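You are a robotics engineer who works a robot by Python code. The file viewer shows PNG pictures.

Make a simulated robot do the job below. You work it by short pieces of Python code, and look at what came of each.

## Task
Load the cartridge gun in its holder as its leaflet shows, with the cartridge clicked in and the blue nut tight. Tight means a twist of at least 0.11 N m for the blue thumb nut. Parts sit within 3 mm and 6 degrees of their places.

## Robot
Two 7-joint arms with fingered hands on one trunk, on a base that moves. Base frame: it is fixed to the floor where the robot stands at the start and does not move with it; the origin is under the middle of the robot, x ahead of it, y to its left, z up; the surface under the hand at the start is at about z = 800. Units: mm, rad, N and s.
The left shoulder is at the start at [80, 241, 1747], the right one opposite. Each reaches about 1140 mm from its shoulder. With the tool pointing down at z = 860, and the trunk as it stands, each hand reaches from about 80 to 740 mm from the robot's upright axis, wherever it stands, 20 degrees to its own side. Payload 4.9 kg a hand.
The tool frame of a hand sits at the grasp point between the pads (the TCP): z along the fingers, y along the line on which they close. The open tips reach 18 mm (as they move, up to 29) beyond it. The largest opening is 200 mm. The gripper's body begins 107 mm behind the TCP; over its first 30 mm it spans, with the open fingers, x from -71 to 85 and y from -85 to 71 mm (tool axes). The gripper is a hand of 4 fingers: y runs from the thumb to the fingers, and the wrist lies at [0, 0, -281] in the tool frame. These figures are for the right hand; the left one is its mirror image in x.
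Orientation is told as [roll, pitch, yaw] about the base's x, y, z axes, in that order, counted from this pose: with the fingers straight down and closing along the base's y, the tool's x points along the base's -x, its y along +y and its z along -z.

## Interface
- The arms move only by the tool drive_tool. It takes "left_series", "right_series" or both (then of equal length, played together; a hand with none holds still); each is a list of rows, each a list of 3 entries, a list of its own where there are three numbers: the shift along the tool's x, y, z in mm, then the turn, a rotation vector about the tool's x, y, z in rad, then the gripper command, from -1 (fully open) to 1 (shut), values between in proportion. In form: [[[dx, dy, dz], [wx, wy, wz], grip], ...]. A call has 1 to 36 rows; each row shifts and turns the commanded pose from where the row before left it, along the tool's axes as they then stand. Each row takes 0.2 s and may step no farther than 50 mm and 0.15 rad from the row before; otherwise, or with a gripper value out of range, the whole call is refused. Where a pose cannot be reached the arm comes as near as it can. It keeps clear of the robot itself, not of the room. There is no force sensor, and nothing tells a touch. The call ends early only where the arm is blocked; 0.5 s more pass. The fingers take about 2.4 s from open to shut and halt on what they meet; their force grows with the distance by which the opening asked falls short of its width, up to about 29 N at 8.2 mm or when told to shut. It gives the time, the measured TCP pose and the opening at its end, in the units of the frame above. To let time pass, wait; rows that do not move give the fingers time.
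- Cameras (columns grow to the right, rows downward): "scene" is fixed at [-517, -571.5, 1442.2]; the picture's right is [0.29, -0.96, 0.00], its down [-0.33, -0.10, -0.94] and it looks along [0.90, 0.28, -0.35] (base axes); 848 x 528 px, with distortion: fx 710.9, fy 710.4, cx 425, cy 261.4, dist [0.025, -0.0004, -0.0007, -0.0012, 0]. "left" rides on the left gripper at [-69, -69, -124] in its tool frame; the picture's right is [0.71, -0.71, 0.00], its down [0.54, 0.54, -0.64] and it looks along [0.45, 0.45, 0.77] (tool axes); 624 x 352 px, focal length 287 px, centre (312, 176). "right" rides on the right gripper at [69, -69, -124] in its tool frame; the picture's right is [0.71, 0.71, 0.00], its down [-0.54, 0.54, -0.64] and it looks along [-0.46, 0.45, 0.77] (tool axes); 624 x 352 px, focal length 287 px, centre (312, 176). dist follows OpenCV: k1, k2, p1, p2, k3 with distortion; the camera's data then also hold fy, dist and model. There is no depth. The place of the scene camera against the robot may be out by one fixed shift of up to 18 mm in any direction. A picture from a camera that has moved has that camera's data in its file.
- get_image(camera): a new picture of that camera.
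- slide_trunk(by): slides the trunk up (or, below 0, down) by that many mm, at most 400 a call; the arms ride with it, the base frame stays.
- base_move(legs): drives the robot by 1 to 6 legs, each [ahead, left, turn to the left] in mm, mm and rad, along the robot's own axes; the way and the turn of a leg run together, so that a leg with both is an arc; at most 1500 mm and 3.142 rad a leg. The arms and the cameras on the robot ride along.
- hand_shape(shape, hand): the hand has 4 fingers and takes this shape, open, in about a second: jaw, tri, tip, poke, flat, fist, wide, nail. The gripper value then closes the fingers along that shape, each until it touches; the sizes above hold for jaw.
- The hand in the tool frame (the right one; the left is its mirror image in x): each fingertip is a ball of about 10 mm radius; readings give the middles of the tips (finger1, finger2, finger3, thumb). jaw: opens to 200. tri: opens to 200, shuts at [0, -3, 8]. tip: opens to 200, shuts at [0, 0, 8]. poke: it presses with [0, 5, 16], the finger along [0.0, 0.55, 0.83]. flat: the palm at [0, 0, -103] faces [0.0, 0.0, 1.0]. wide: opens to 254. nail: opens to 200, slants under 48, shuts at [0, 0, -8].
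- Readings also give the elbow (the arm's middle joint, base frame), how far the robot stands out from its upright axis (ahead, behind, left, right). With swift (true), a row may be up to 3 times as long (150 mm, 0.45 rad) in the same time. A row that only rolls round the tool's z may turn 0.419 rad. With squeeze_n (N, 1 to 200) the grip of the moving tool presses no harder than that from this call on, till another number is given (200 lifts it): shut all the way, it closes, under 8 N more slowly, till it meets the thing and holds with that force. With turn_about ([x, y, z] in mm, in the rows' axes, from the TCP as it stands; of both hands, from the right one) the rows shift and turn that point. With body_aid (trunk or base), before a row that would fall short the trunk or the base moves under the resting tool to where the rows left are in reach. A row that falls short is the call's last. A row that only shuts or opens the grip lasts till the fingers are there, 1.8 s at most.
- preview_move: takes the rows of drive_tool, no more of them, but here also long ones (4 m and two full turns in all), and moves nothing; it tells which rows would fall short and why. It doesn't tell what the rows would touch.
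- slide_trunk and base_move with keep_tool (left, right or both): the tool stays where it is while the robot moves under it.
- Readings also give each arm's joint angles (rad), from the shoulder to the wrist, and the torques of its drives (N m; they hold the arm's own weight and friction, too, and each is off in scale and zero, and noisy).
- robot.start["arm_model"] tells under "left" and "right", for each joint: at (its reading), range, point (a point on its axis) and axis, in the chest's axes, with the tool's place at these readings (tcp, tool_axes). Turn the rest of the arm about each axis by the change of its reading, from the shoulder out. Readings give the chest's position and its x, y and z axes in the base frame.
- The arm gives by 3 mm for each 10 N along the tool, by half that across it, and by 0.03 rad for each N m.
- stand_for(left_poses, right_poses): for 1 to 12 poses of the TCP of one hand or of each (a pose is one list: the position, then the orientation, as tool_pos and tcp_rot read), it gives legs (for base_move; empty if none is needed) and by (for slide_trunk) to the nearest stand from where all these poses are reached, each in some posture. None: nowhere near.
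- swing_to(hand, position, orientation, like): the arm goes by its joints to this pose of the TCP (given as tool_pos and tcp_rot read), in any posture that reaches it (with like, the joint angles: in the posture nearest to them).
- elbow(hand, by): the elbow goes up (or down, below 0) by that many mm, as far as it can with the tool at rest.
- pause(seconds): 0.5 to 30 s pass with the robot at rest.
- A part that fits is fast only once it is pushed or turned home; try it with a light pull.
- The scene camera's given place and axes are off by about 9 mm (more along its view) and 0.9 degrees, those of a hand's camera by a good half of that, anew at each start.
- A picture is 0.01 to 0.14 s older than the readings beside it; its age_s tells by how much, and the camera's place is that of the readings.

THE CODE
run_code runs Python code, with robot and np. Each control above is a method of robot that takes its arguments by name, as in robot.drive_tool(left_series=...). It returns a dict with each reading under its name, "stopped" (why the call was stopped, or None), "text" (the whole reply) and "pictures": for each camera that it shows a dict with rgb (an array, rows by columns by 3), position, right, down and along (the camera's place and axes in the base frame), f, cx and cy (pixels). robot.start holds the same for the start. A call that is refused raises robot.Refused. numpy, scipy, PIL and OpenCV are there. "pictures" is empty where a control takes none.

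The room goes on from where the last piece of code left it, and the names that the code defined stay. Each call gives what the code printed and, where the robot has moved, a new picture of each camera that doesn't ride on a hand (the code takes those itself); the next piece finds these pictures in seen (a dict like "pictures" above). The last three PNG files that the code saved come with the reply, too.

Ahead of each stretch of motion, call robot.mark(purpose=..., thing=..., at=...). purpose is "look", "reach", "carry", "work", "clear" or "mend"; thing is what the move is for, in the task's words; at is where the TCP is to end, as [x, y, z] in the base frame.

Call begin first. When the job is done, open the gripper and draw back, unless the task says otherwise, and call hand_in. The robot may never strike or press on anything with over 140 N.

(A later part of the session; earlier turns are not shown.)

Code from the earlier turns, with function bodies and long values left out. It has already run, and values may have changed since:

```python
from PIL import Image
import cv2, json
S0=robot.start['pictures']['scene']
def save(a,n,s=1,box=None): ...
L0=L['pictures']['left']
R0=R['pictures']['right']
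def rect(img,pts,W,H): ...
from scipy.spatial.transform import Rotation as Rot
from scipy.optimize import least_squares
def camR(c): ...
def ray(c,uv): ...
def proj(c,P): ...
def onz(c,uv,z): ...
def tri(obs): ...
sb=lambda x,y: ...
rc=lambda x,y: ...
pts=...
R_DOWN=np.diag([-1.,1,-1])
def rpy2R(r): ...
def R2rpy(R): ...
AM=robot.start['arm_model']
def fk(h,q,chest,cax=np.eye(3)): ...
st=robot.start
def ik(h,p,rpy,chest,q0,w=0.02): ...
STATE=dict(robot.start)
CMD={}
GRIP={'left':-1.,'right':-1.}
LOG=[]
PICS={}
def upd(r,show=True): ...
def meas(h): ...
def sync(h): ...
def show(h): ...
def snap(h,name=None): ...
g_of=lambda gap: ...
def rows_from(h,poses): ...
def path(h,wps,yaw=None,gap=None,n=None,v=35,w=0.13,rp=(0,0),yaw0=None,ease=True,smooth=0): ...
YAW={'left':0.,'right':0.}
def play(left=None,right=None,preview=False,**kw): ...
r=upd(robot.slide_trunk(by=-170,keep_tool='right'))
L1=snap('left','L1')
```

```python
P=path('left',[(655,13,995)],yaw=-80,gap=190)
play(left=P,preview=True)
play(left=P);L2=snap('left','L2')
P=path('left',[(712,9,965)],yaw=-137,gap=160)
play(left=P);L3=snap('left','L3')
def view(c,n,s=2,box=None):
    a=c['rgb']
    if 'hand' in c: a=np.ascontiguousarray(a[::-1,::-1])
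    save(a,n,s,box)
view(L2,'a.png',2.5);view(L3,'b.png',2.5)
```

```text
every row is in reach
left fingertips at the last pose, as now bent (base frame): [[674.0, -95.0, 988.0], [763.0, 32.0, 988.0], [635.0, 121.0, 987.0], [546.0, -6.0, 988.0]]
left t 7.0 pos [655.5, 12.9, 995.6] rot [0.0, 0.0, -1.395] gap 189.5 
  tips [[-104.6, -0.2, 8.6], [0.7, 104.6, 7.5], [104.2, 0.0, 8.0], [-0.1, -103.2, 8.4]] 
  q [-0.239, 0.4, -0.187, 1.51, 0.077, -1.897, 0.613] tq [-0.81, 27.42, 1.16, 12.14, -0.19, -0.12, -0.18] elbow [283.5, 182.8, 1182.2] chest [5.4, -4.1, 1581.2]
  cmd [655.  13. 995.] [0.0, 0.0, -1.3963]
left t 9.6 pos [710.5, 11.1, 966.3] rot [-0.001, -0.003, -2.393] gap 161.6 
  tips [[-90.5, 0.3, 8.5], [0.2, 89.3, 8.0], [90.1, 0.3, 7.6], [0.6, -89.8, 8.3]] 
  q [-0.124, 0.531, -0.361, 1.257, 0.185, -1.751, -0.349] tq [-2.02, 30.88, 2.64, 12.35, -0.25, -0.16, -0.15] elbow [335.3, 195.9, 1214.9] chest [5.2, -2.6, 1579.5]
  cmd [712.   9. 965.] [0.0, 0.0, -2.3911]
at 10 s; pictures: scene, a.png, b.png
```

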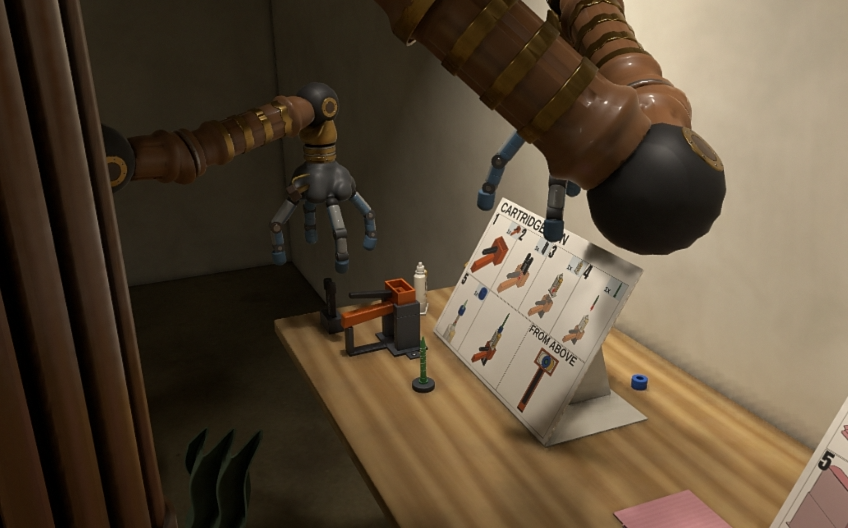

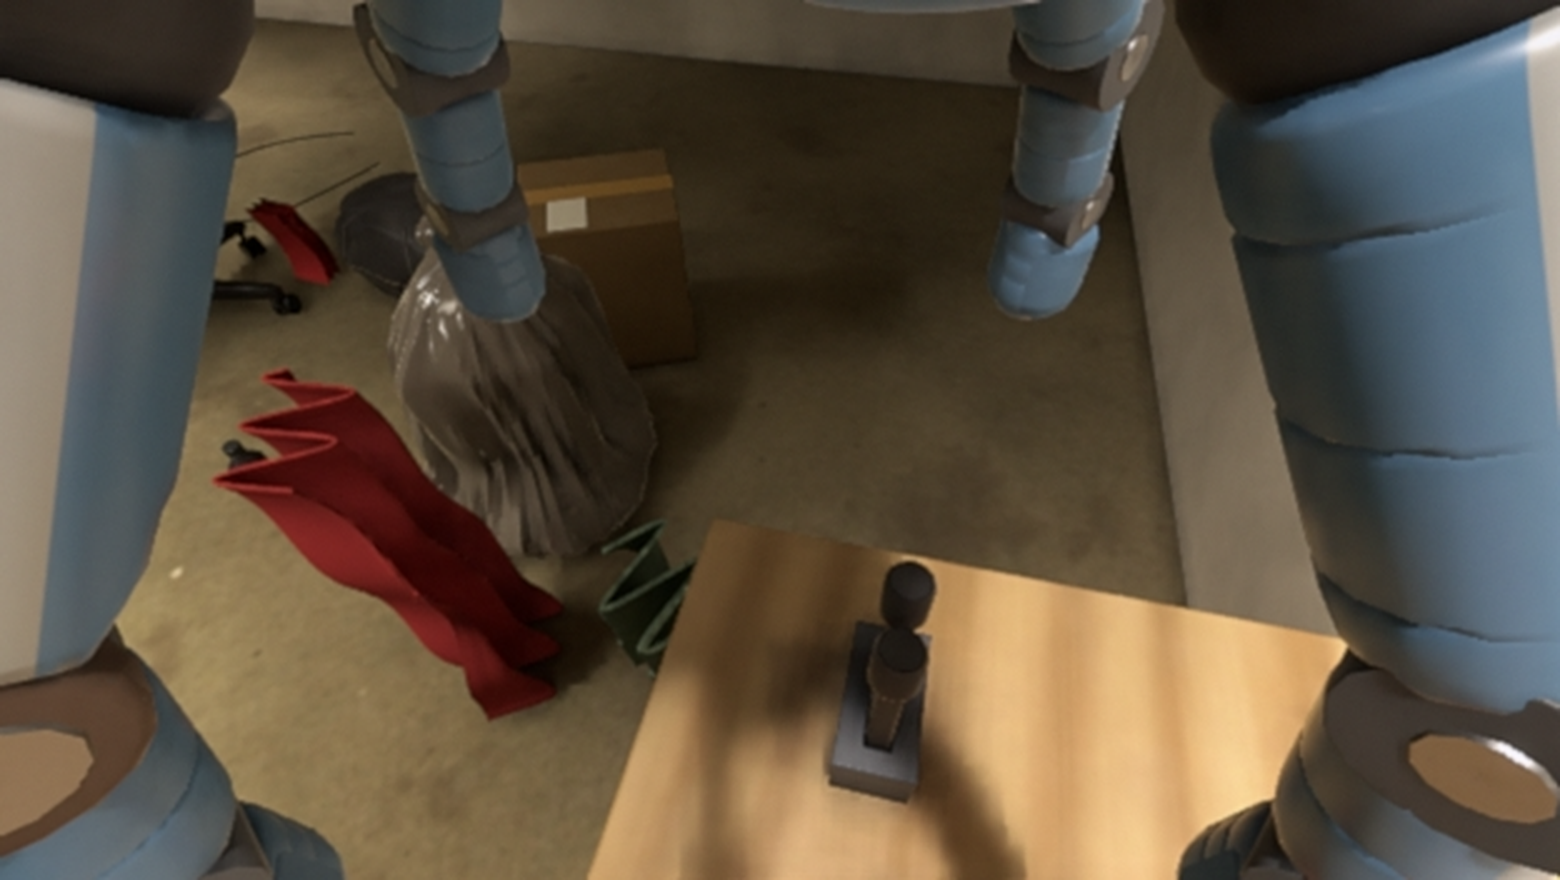

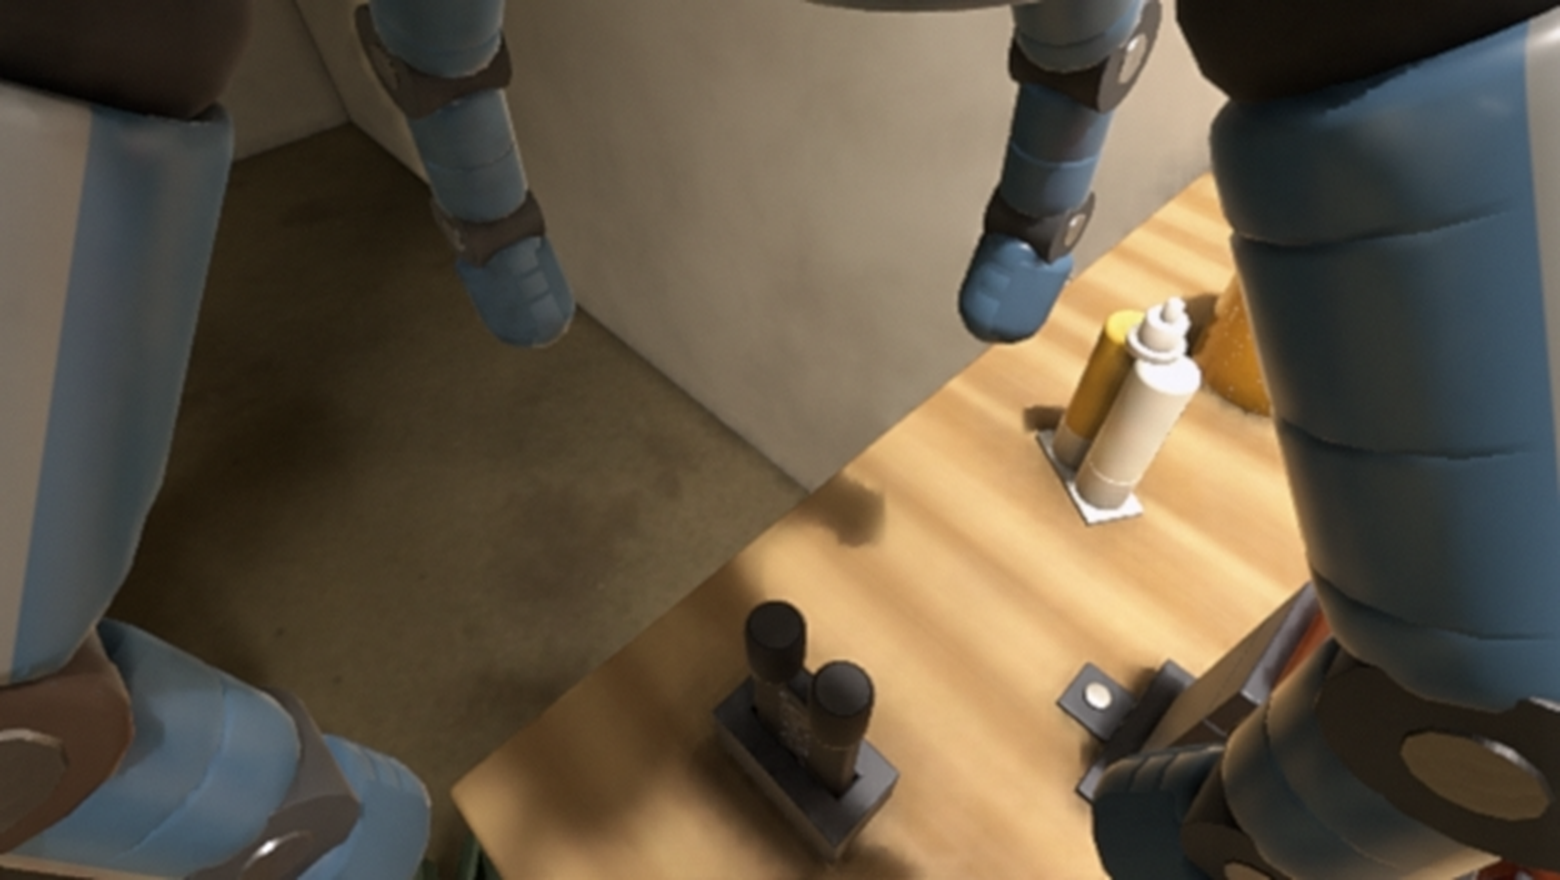

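```python
from PIL import ImageDraw
PICS['S0']=S0; PICS['R0']=R0; PICS['L0']=L0
R0['hand']='right';R0['tcp']=(np.array(st['right_tool_pos']),rpy2R(st['right_tcp_rot']));R0['tips']=np.array(st['right_fingertips'])
L0['hand']='left';L0['tcp']=(np.array(st['left_tool_pos']),rpy2R(st['left_tcp_rot']));L0['tips']=np.array(st['left_fingertips'])
def disp(c): return np.ascontiguousarray(c['rgb'][::-1,::-1]) if 'hand' in c else c['rgb']
def flip(c,uv):
    uv=np.array(uv,float); return np.array([624,352])-uv if 'hand' in c else uv
def zoom(c,n,box,s,gam=0.6,lines=None,pts=None,ret=False):
    a=(255*(disp(c)/255.)**gam).astype(np.uint8)
    im=Image.fromarray(a).crop(box);im=im.resize((im.width*s,im.height*s),Image.BICUBIC)
    d=ImageDraw.Draw(im);o=np.array(box[:2])
    for l in (lines or []):
        q=(flip(c,proj(c,l))-o)*s;d.line([tuple(x) for x in q],fill=(0,255,255),width=1)
    if pts is not None:
        for x,y in (flip(c,proj(c,pts))-o)*s: d.line([(x-6,y),(x+6,y)],fill=(255,0,255));d.line([(x,y-6),(x,y+6)],fill=(255,0,255))
    if ret: return im
    im.save(n)
def clk(c,box,s): return lambda x,y:(c,flip(c,(box[0]+x/s,box[1]+y/s)))
zoom(L2,'a.png',(270,195,400,330),10);zoom(L3,'b.png',(270,225,490,352),7);zoom(L3,'c.png',(400,105,520,220),10,gam=1.2)
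```

```text
at 10 s; pictures: a.png, b.png, c.png
```

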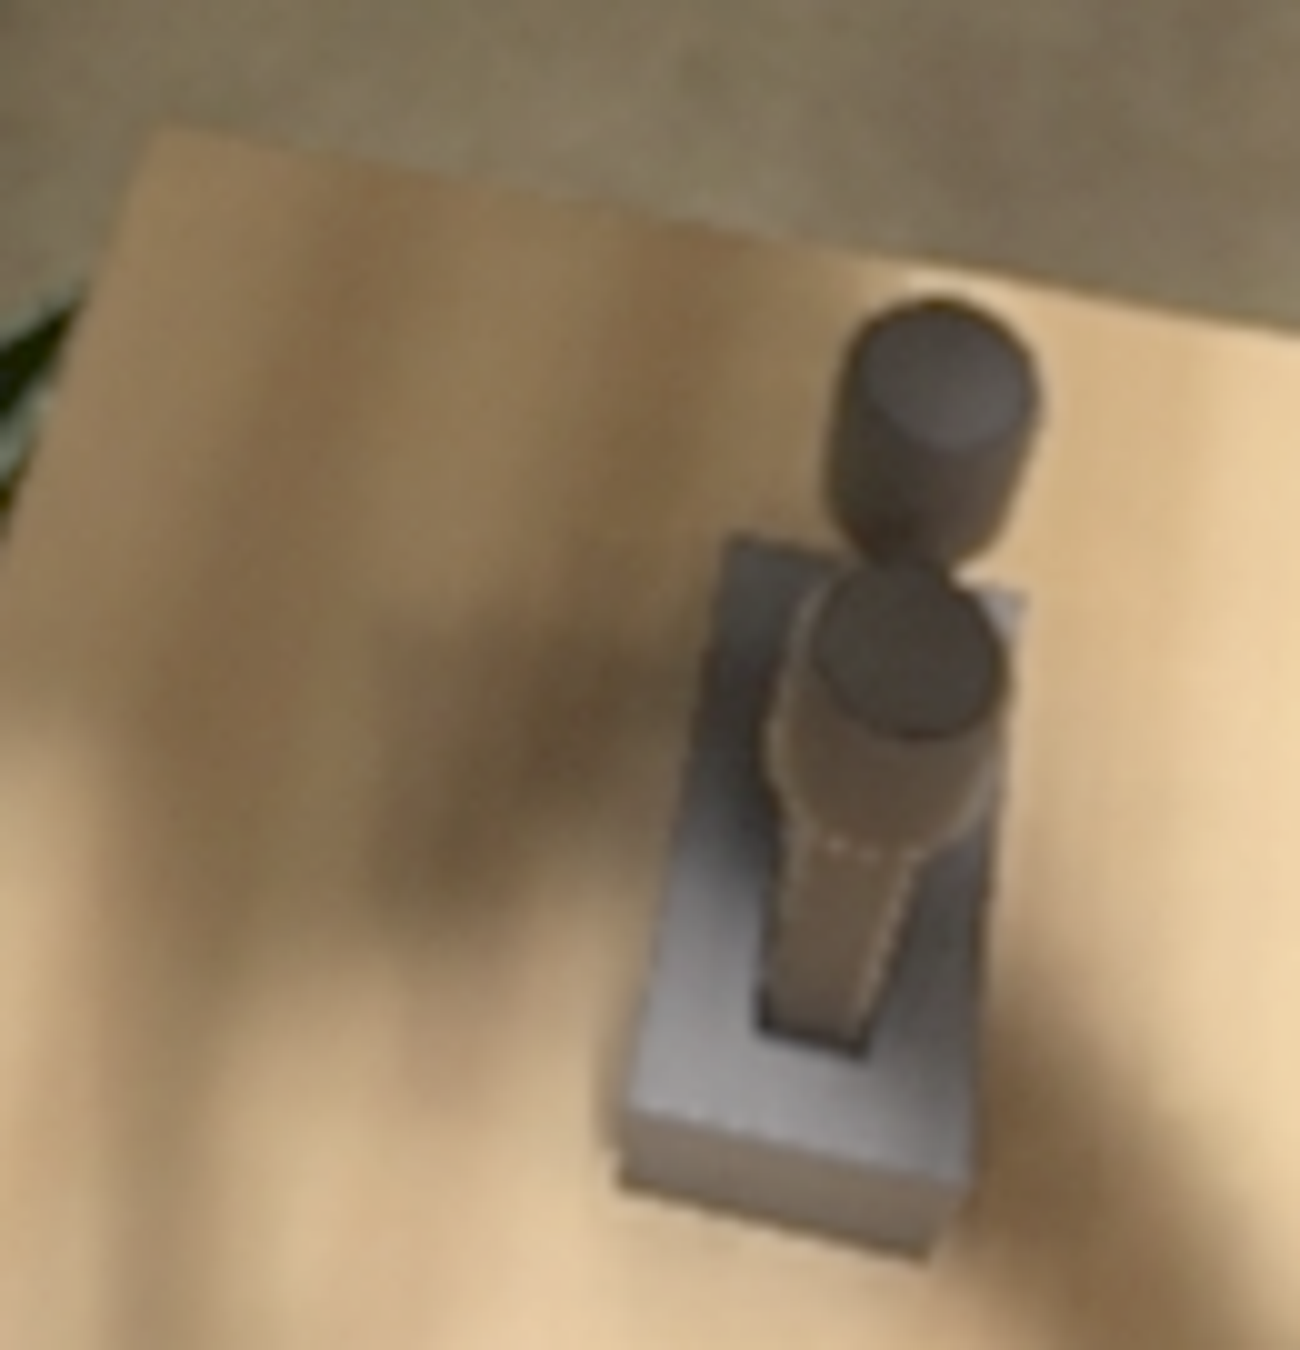

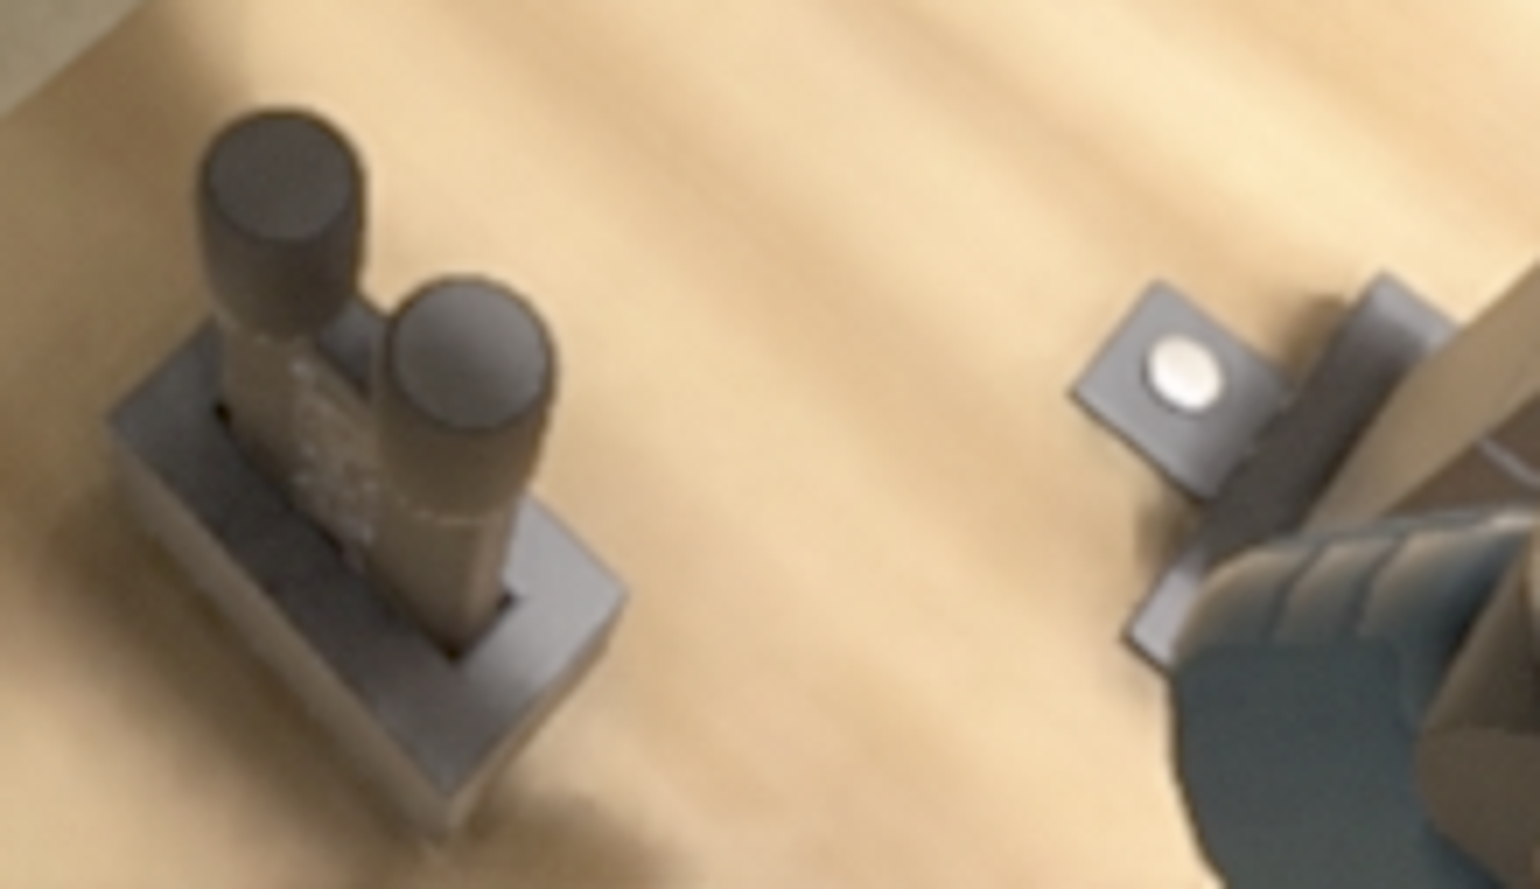

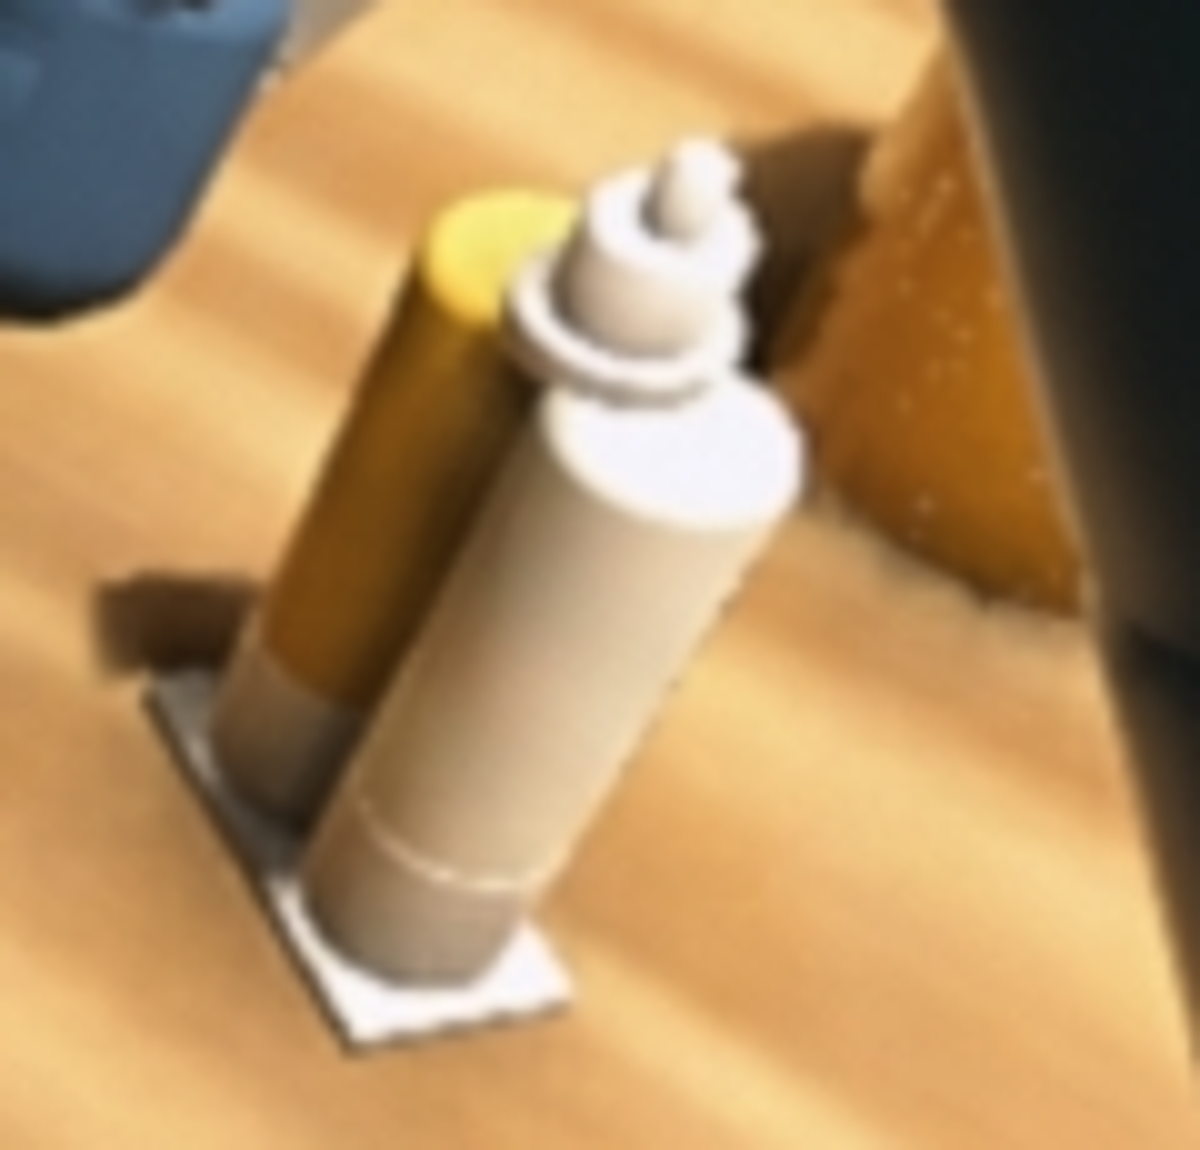

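```python
OBS=[]
def add(pic,box,s,d,sig=0.4):
    c=PICS[pic]
    for k,(x,y) in d.items(): OBS.append((pic,k,flip(c,(box[0]+x/s,box[1]+y/s)),sig))
add('L2',(270,195),10,dict(tableC=(160,125),plF=(942,378),plN=(910,652),stFL=(728,535),stNL=(630,1105),stNR=(972,1180),stFR=(1025,595),slNL=(755,1030),slNR=(868,1057)))
add('L3',(270,225),7,dict(plF=(282,175),plN=(470,352),stFL=(105,420),stNL=(450,795),stNR=(628,592),slNL=(457,662),slNR=(517,598),slFL=(213,408),screw2=(1185,373),baseFR=(1385,272),baseFL=(1122,635)))
add('L3',(400,105),10,dict(carttip=(705,168),flNL=(355,1040),flNR=(572,995),flFL=(143,682)))
add('L3',(0,0),2.5,dict(tableC=(452,792)),0.6)
add('L3',(0,0),2.5,dict(roomC=(350,122)),1.0)
OBS+= [('L1','tableC',np.array([330/2,97/2]),0.7),('L0','tableC',np.array([415/2,28/2]),0.7)]
add('S0',(0,0),1,dict(tableC=(274.5,320),roomC=(291,262)),1.0)
add('S0',(310,250),10,dict(gunNL=(880,432),gunNR=(1050,398),gunFR=(918,282),gunFL=(748,312),noztip=(1130,865),nozbase=(1135,1310),carttip=(1102,125),screw=(1040,1043),baseNL=(848,1045),baseFL=(655,835),plN=(215,333),plF=(178,290),stFL=(102,598),stNL=(185,708),leafBL=(1235,815),flNR=(1158,635)),0.5)
add('R0',(190,60),6,dict(gunNL=(428,418),gunNR=(538,423),gunFR=(556,293),gunFL=(460,293),noztip=(308,793),nozbase=(360,952),carttip=(798,185),screw=(502,716),baseNL=(415,680),baseFR=(630,507),plF=(308,165),leafBL=(718,575),flNL=(730,415),flNR=(780,442)),0.5)
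add('S0',(300,180),4,dict(leafTL=(810,70),leafTR=(1372,360)),0.7)
OBS+=[('R0','leafTL',np.array([448/2,602/2]),1),('R0','leafTR',np.array([322/2,10/2]),1),('R0','roomC',np.array([522/2,650/2]),1.5)]
CAL={k:np.zeros(6) for k in('left','right','scene')};PT={};DP={}
def corr(c,cal=None,dp=None):
    x=(CAL if cal is None else cal)[c.get('hand','scene')];Rc=camR(c).T
    R2=Rc@Rot.from_rotvec(x[3:]).as_matrix();p=c['position']+Rc@x[:3]
    if dp is not None:
        dR=Rot.from_rotvec(dp[3:]).as_matrix();t=c['tcp'][0];p=t+dR@(p-t)+dp[:3];R2=dR@R2
    o=dict(c);o.update(position=p,right=R2[:,0],down=R2[:,1],along=R2[:,2]);return o
def C(n): return corr(PICS[n],dp=DP.get(n))
SAMEZ=[['gunNL','gunNR','gunFR','gunFL'],['plF','plN'],['stFL','stNL','stNR','stFR','slNL','slNR','slFL'],['flNL','flNR','flFL'],['screw','screw2'],['baseNL','baseFL','baseFR']]
EXTRA=[]
def BA(verbose=True,sp=0.4,sr=0.0015):
    global PT,DP
    names=sorted({o[1] for o in OBS});pics=sorted({o[0] for o in OBS if 'hand' in PICS[o[0]]})
    for n in names:
        if n not in PT:
            ob=[(corr(PICS[o[0]]),o[2]) for o in OBS if o[1]==n]
            PT[n]=tri(ob)[0] if len(ob)>1 else onz(*ob[0],830)
    x0=np.r_[CAL['left'],CAL['right'],CAL['scene'],np.concatenate([PT[n] for n in names]),np.concatenate([DP.get(p,np.zeros(6)) for p in pics])]
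    by={}
    for o in OBS: by.setdefault(o[0],[]).append(o)
    def un(x):
        cal=dict(left=x[:6],right=x[6:12],scene=x[12:18]);pt={n:x[18+3*i:21+3*i] for i,n in enumerate(names)};k=18+3*len(names)
        return cal,pt,{p:x[k+6*i:k+6*i+6] for i,p in enumerate(pics)}
    def f(x):
        cal,pt,dp=un(x);r=[]
        for p,ob in by.items():
            c=corr(PICS[p],cal,dp.get(p));r.append(((proj(c,[pt[o[1]] for o in ob])-[o[2] for o in ob])/np.array([[o[3]] for o in ob])).ravel())
        for h in('left','right'):r.append(cal[h]/[3,3,3,.006,.006,.006])
        r.append(cal['scene']/[10,10,12,.01,.01,.01])
        for p in pics:r.append(dp[p]/[sp,sp,sp,sr,sr,sr])
        for g in SAMEZ:
            z=np.array([pt[n][2] for n in g if n in pt])
            if len(z):r.append((z-z.mean())/0.15)
        r.append([pt['roomC'][2]/5,(pt['tableC'][2]-800)/5])
        for e in EXTRA:r.append(np.atleast_1d(e(pt,cal,dp)))
        return np.concatenate(r)
    s=least_squares(f,x0,loss='soft_l1',x_scale='jac');cal,pt,dp=un(s.x);CAL.update(cal);PT.update(pt);DP.update(dp)
    cov=np.linalg.pinv(s.jac.T@s.jac);sd=np.sqrt(np.diag(cov))
    if verbose:
        print('cost',s.cost,len(s.fun))
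        for i,h in enumerate(('left','right','scene')):print(h,CAL[h][:3],np.degrees(CAL[h][3:]),'sd',sd[6*i:6*i+3],np.degrees(sd[6*i+3:6*i+6]))
        for i,n in enumerate(names):
            if verbose is True or any(n.startswith(v) for v in verbose):print(n,PT[n],'sd',sd[18+3*i:21+3*i])
        for o in OBS:
            e=proj(C(o[0]),PT[o[1]])[0]-o[2]
            if np.linalg.norm(e)>2.5*o[3]:print('  resid',o[0],o[1],e)
BA()
def ang(a,b): d=PT[b]-PT[a];return round(np.degrees(np.arctan2(d[1],d[0])),2),round(np.linalg.norm(d),2)
for a,b in[('plN','plF'),('stNL','stFL'),('stNR','stFR'),('slNL','slFL'),('slNL','slNR'),('stNL','stNR'),('gunNL','gunFL'),('gunNR','gunFR'),('gunNL','gunNR'),('flNL','flFL'),('flNL','flNR'),('screw','screw2')]:print(a,b,ang(a,b))
```

```text
cost 19.790063083928644 201
left [-2.21  1.5   6.63] [-0.38  0.19  0.57] sd [1.3  2.07 2.71] [0.21 0.23 0.28]
right [ 1.17  1.73 -2.58] [-0.12  0.33 -0.26] sd [2.74 2.87 3.84] [0.22 0.24 0.33]
scene [2.16 5.64 8.74] [ 0.06 -0.03  0.52] sd [5.81 5.35 8.2 ] [0.21 0.25 0.32]
baseFL [686.35 -96.45 801.93] sd [0.77 0.91 3.5 ]
baseFR [ 733.14 -149.7   801.94] sd [1.12 1.27 3.51]
baseNL [ 613.25 -162.95  801.94] sd [1.66 1.53 3.51]
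carttip [ 829.63 -147.39  907.38] sd [1.69 1.49 3.42]
flFL [ 856.55 -128.39  802.22] sd [1.87 1.52 3.62]
flNL [ 800.67 -138.1   802.22] sd [1.47 1.34 3.62]
flNR [ 805.47 -165.59  802.22] sd [1.56 1.43 3.62]
gunFL [ 686.03 -120.47  917.41] sd [2.1  1.62 3.32]
gunFR [ 709.76 -146.1   917.42] sd [2.37 1.85 3.32]
gunNL [ 636.84 -164.77  917.41] sd [2.04 1.71 3.32]
gunNR [ 661.16 -190.83  917.4 ] sd [2.46 2.2  3.32]
leafBL [ 731.22 -203.85  800.48] sd [3.73 2.56 4.37]
leafTL [ 825.65 -319.25 1062.63] sd [6.3  3.18 4.16]
leafTR [ 506.78 -590.37 1056.99] sd [3.2  3.29 4.12]
nozbase [ 526.66 -246.39  806.45] sd [2.05 1.89 3.83]
noztip [ 526.07 -246.43  892.91] sd [1.99 1.85 3.53]
plF [708.85  10.96 898.7 ] sd [0.82 0.91 3.32]
plN [690.2   -5.93 898.71] sd [0.7  0.81 3.31]
roomC [2948.93 1307.36   -0.38] sd [27.47 19.05  5.01]
screw [ 625.97 -197.28  800.64] sd [2.2  1.75 3.87]
screw2 [ 720.3  -116.4   800.64] sd [1.16 1.38 3.88]
slFL [712.08  20.65 826.92] sd [0.85 0.87 3.49]
slNL [680.81  -7.53 826.93] sd [0.65 0.72 3.49]
slNR [687.76 -15.57 826.92] sd [0.67 0.71 3.49]
stFL [711.24  34.44 826.92] sd [0.85 0.89 3.49]
stFR [732.87  10.76 826.92] sd [1.01 0.97 3.49]
stNL [666.86  -5.61 826.92] sd [0.62 0.71 3.49]
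stNR [688.01 -29.21 826.91] sd [0.75 0.74 3.49]
tableC [696.85 133.16 798.43] sd [1.17 1.6  3.83]
plN plF (np.float64(42.17), np.float64(25.16))
stNL stFL (np.float64(42.06), np.float64(59.79))
stNR stFR (np.float64(41.7), np.float64(60.09))
slNL slFL (np.float64(42.02), np.float64(42.09))
slNL slNR (np.float64(-49.14), np.float64(10.63))
stNL stNR (np.float64(-48.13), np.float64(31.69))
gunNL gunFL (np.float64(42.01), np.float64(66.19))
gunNR gunFR (np.float64(42.62), np.float64(66.05))
gunNL gunNR (np.float64(-46.98), np.float64(35.65))
flNL flFL (np.float64(9.86), np.float64(56.72))
flNL flNR (np.float64(-80.1), np.float64(27.91))
screw screw2 (np.float64(40.61), np.float64(124.26))
at 10 s; pictures: none, as the robot has not moved
```

```python
def ball(c,ctr,r):
    d=ctr-c['position'];D=np.linalg.norm(d);d/=D;a=np.cross(d,[0.3,0.1,1]);a/=np.linalg.norm(a);b=np.cross(d,a)
    t=np.linspace(0,2*np.pi,40);k=r*np.sqrt(1-(r/D)**2)
    return ctr-d*r*r/D+k*(np.outer(np.cos(t),a)+np.outer(np.sin(t),b))
def circ(ctr,r,R=np.eye(3)):
    t=np.linspace(0,2*np.pi,48);return np.array(ctr)+(np.c_[r*np.cos(t),r*np.sin(t),0*t])@R.T
def tipballs(c,r=10):
    p,R=c['tcp'];return [ball(c,p+R@t,r) for t in c['tips']]
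c=corr(L3);zoom(c,'a.png',(110,50,510,352),4,lines=tipballs(c)+tipballs(c,12))
c=corr(R0);zoom(c,'b.png',(110,50,510,352),4,lines=tipballs(c)+tipballs(c,12))
c=corr(seen['scene']);p,R=meas('left');p2,R2=meas('right')
zoom(c,'c.png',(250,150,600,300),5,lines=[ball(c,p+R@np.array(t),10) for t in STATE['left_fingertips']]+[ball(c,p2+R2@np.array(t),10) for t in STATE['right_fingertips']])
```

```text
at 10 s; pictures: a.png, b.png, c.png
```

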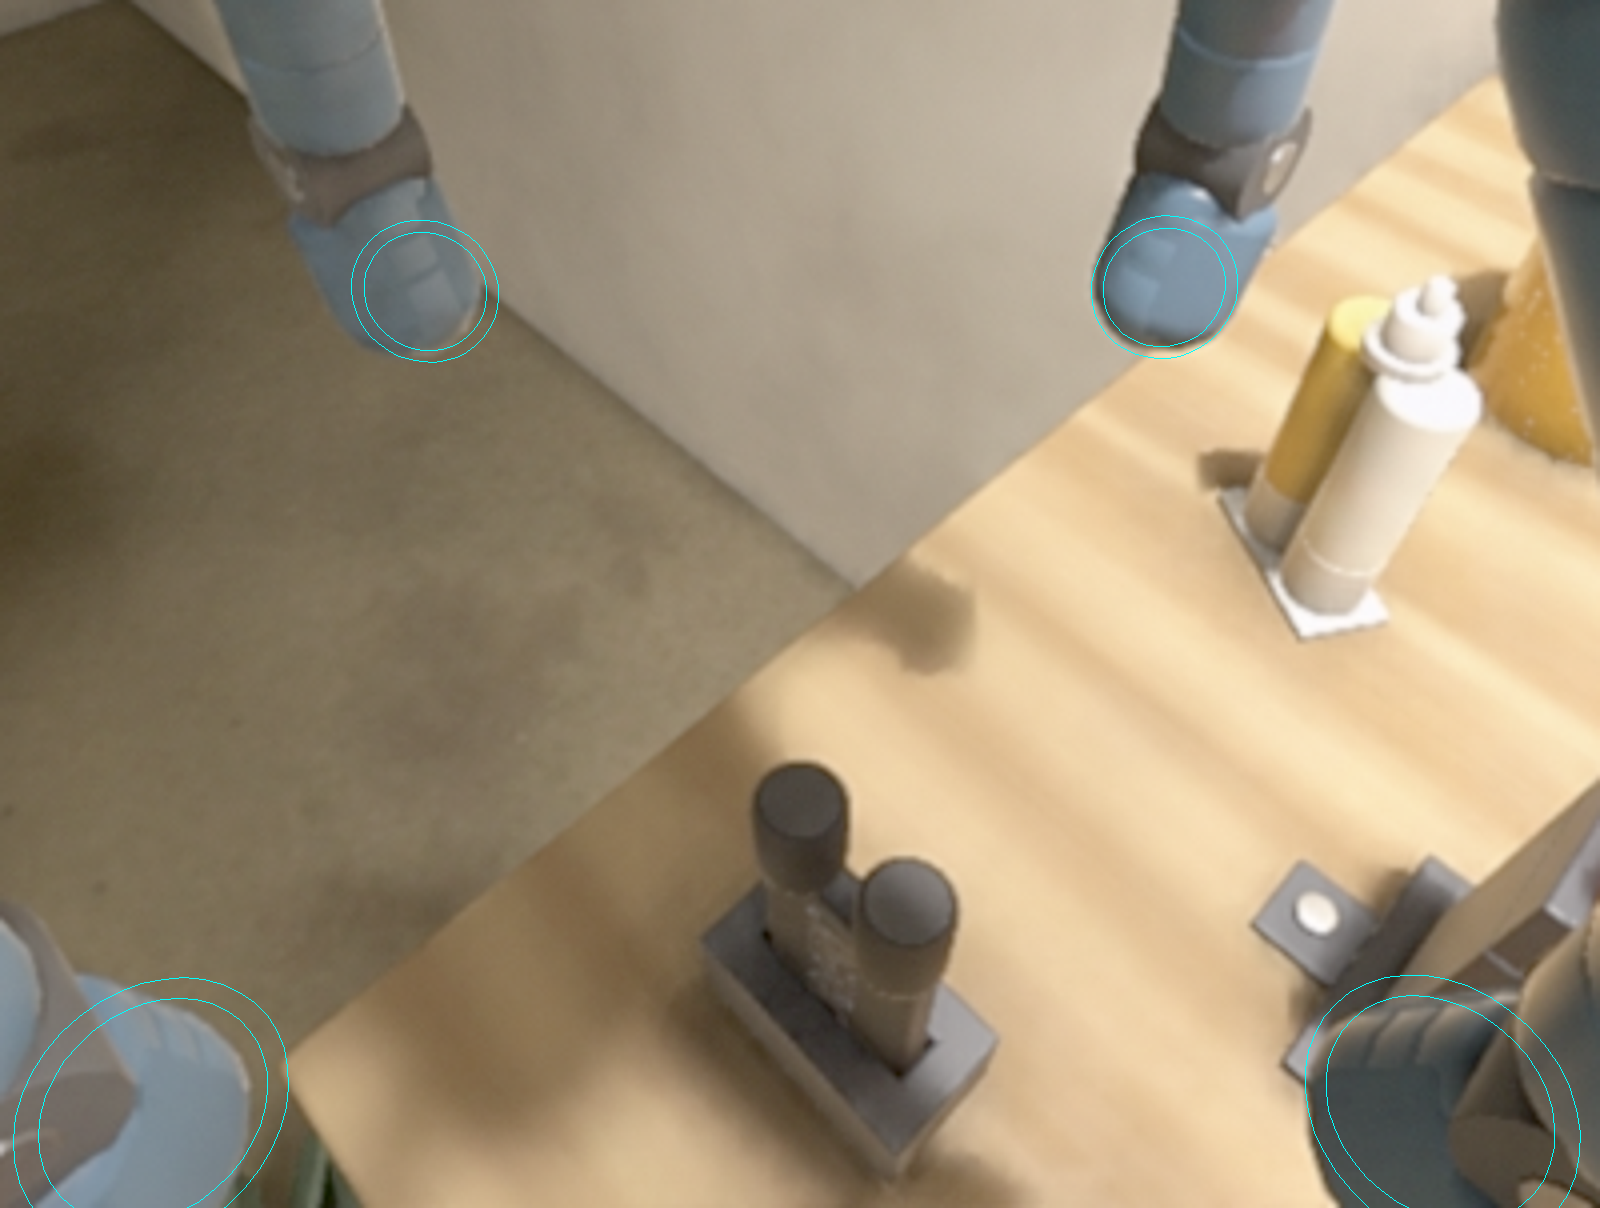

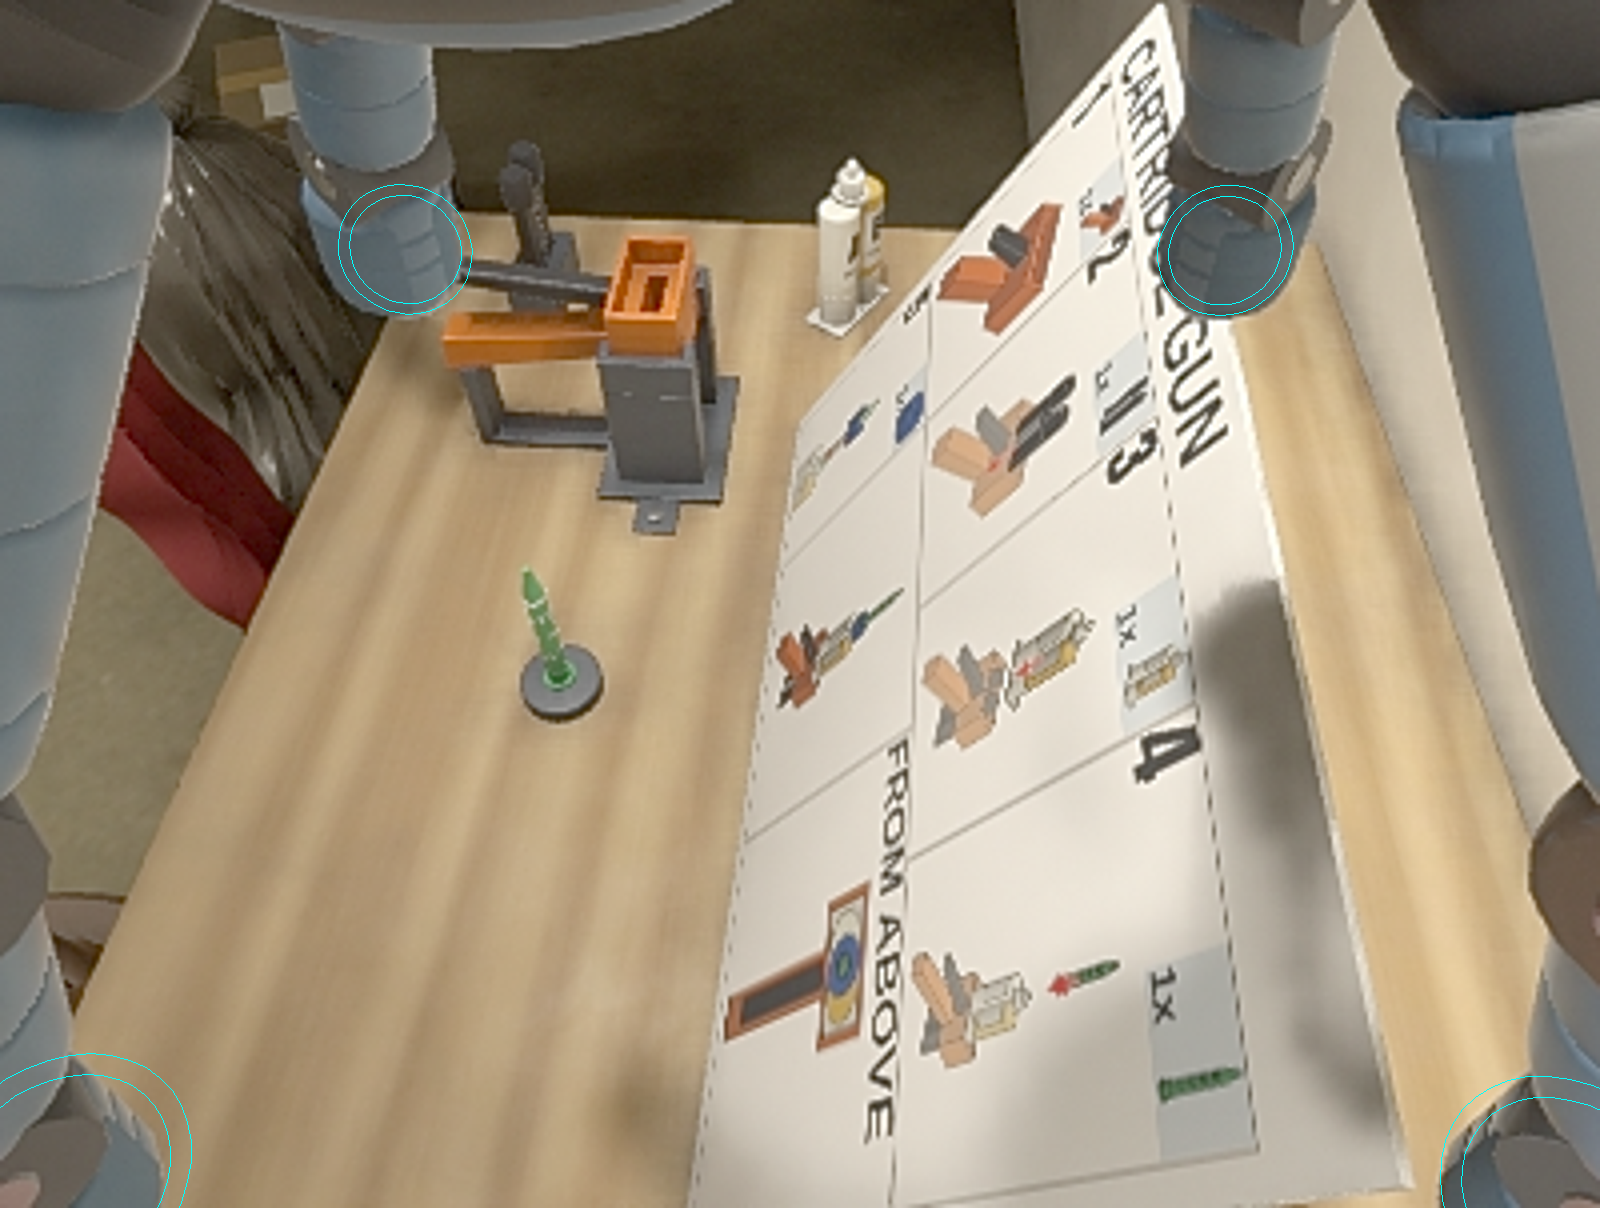

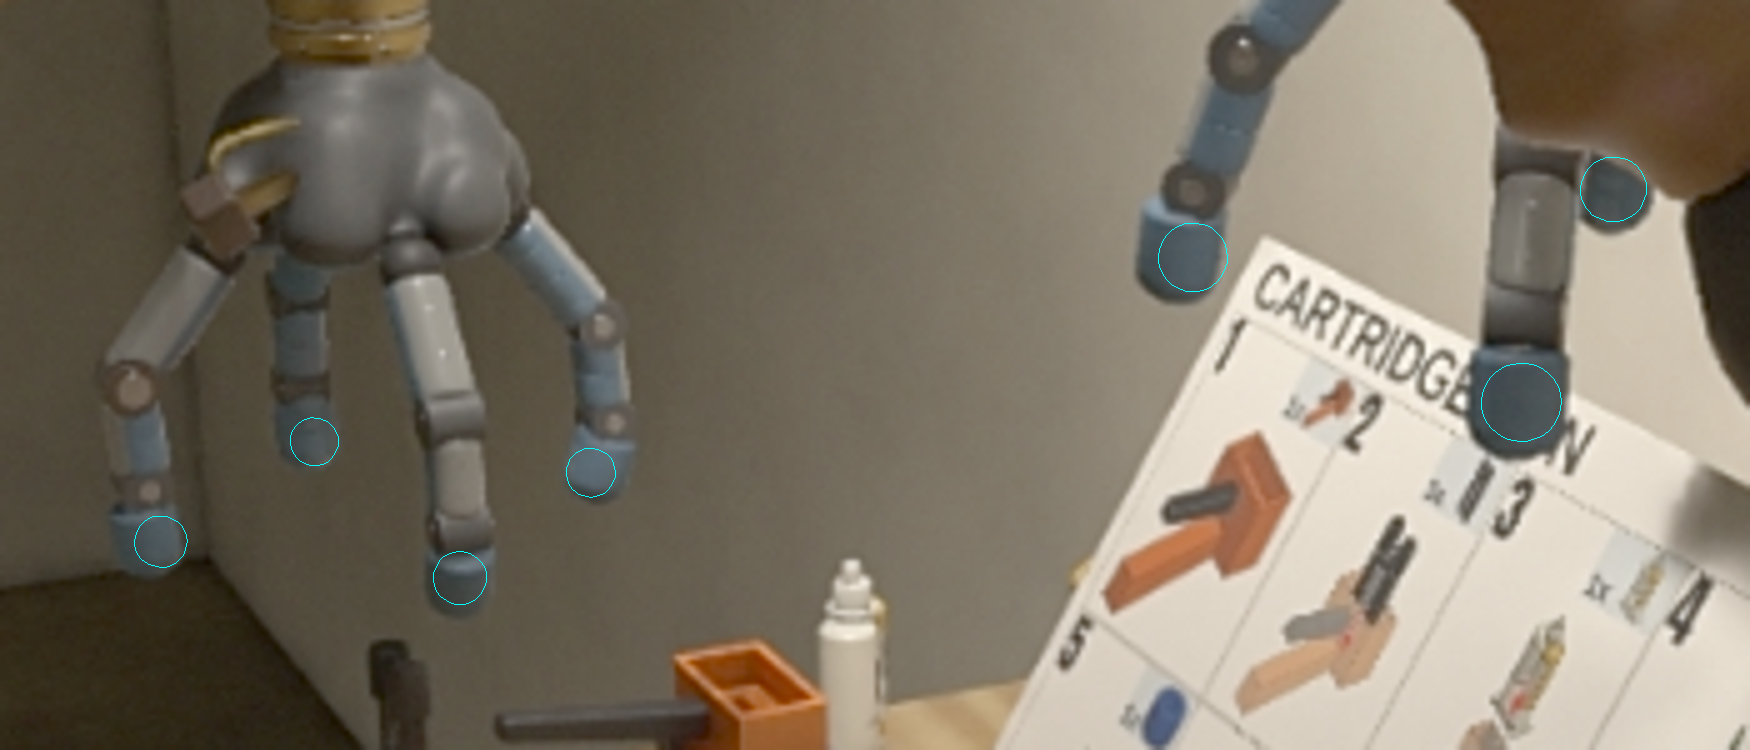

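```python
def symcon(pic,box,s,a,b,sig=0.4,g=None):
    c0=PICS[pic];p,R=c0['tcp'];g=np.mean([np.abs(t[:2]).max() for t in c0['tips']]) if g is None else g
    T=[p+R@np.array(t) for t in[(g,0,8),(0,g,8),(-g,0,8),(0,-g,8)]]
    uv=[flip(c0,(box[0]+x/s,box[1]+y/s)) for x,y in(a,b)]
    def e(pt,cal,dp):
        c=corr(c0,cal);ds=[]
        for q in uv:
            o,d=ray(c,q);ds.append(min(np.linalg.norm(np.cross(t-o,d)) for t in T))
        e.ds=ds
        return [(ds[0]-ds[1])/sig,(np.mean(ds)-10.3)/1.0]
    EXTRA.append(e)
symcon('L3',(110,50),4,(482,290),(1093,287));symcon('L3',(110,50),4,(249,1110),(1308,1110))
symcon('R0',(110,50),4,(460,265),(1158,270));symcon('R0',(110,50),4,(165,1160),(1441,1175))
BA(verbose=['pl','gun','table','sl']);print([np.round(e.ds,1) for e in EXTRA])
pc=(PT['plF']+PT['plN'])/2;print(pc,ang('plN','plF'))
sync('left')
P=path('left',[(pc[0],pc[1],945),(pc[0],pc[1],925)],yaw=-138,gap=100,n=7,smooth=2)
play(left=P);L4=snap('left','L4')
c=corr(L4);zoom(c,'a.png',(190,120,440,352),6,lines=[circ(PT['plF'],7.5),circ(PT['plN'],7.5),[PT[k] for k in('stFL','stNL','stNR','stFR','stFL')]])
view(L4,'b.png',2.5)
```

```text
cost 22.757500314194285 209
left [-4.51  1.82  6.64] [-0.3   0.43  0.67] sd [0.57 1.48 1.68] [0.19 0.16 0.11]
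right [-0.52  1.13 -3.61] [-0.12  0.39 -0.07] sd [0.72 2.48 2.09] [0.2  0.18 0.2 ]
scene [5.57 4.7  8.46] [ 0.02 -0.11  0.74] sd [4.72 5.02 5.9 ] [0.2  0.2  0.27]
gunFL [ 686.6  -121.52  917.55] sd [1.87 1.48 2.33]
gunFR [ 710.2  -147.27  917.56] sd [2.16 1.7  2.33]
gunNL [ 637.27 -165.85  917.55] sd [1.81 1.56 2.33]
gunNR [ 661.41 -192.06  917.54] sd [2.24 2.03 2.33]
plF [708.92   9.74 899.64] sd [0.86 0.47 2.42]
plN [690.37  -7.09 899.66] sd [0.75 0.45 2.42]
slFL [712.16  19.7  827.73] sd [0.87 0.59 2.66]
slNL [680.97  -8.45 827.74] sd [0.71 0.51 2.65]
slNR [687.91 -16.46 827.74] sd [0.73 0.51 2.65]
tableC [696.96 132.43 799.07] sd [0.94 1.37 3.25]
[array([10.8, 10.8]), array([ 9.8, 10. ]), array([10.9, 11.1]), array([10.1, 10. ])]
[699.64   1.33 899.65] (np.float64(42.21), np.float64(25.05))
left t 11.5 pos [701.7, -1.0, 925.6] rot [0.004, 0.0, -2.407] gap 98.0 
  tips [[-58.2, -0.1, 6.4], [0.0, 56.5, 7.2], [57.2, -0.3, 8.1], [0.3, -57.9, 7.5]] 
  q [-0.143, 0.506, -0.37, 1.197, 0.178, -1.663, -0.346] tq [-0.7, 30.14, 2.55, 12.3, -0.29, -0.16, -0.19] elbow [323.8, 188.8, 1204.4] chest [5.1, -2.7, 1579.5]
  cmd [699.64   1.33 925.  ] [0.0, 0.0, -2.4086]
at 11 s; pictures: scene, a.png, b.png
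```

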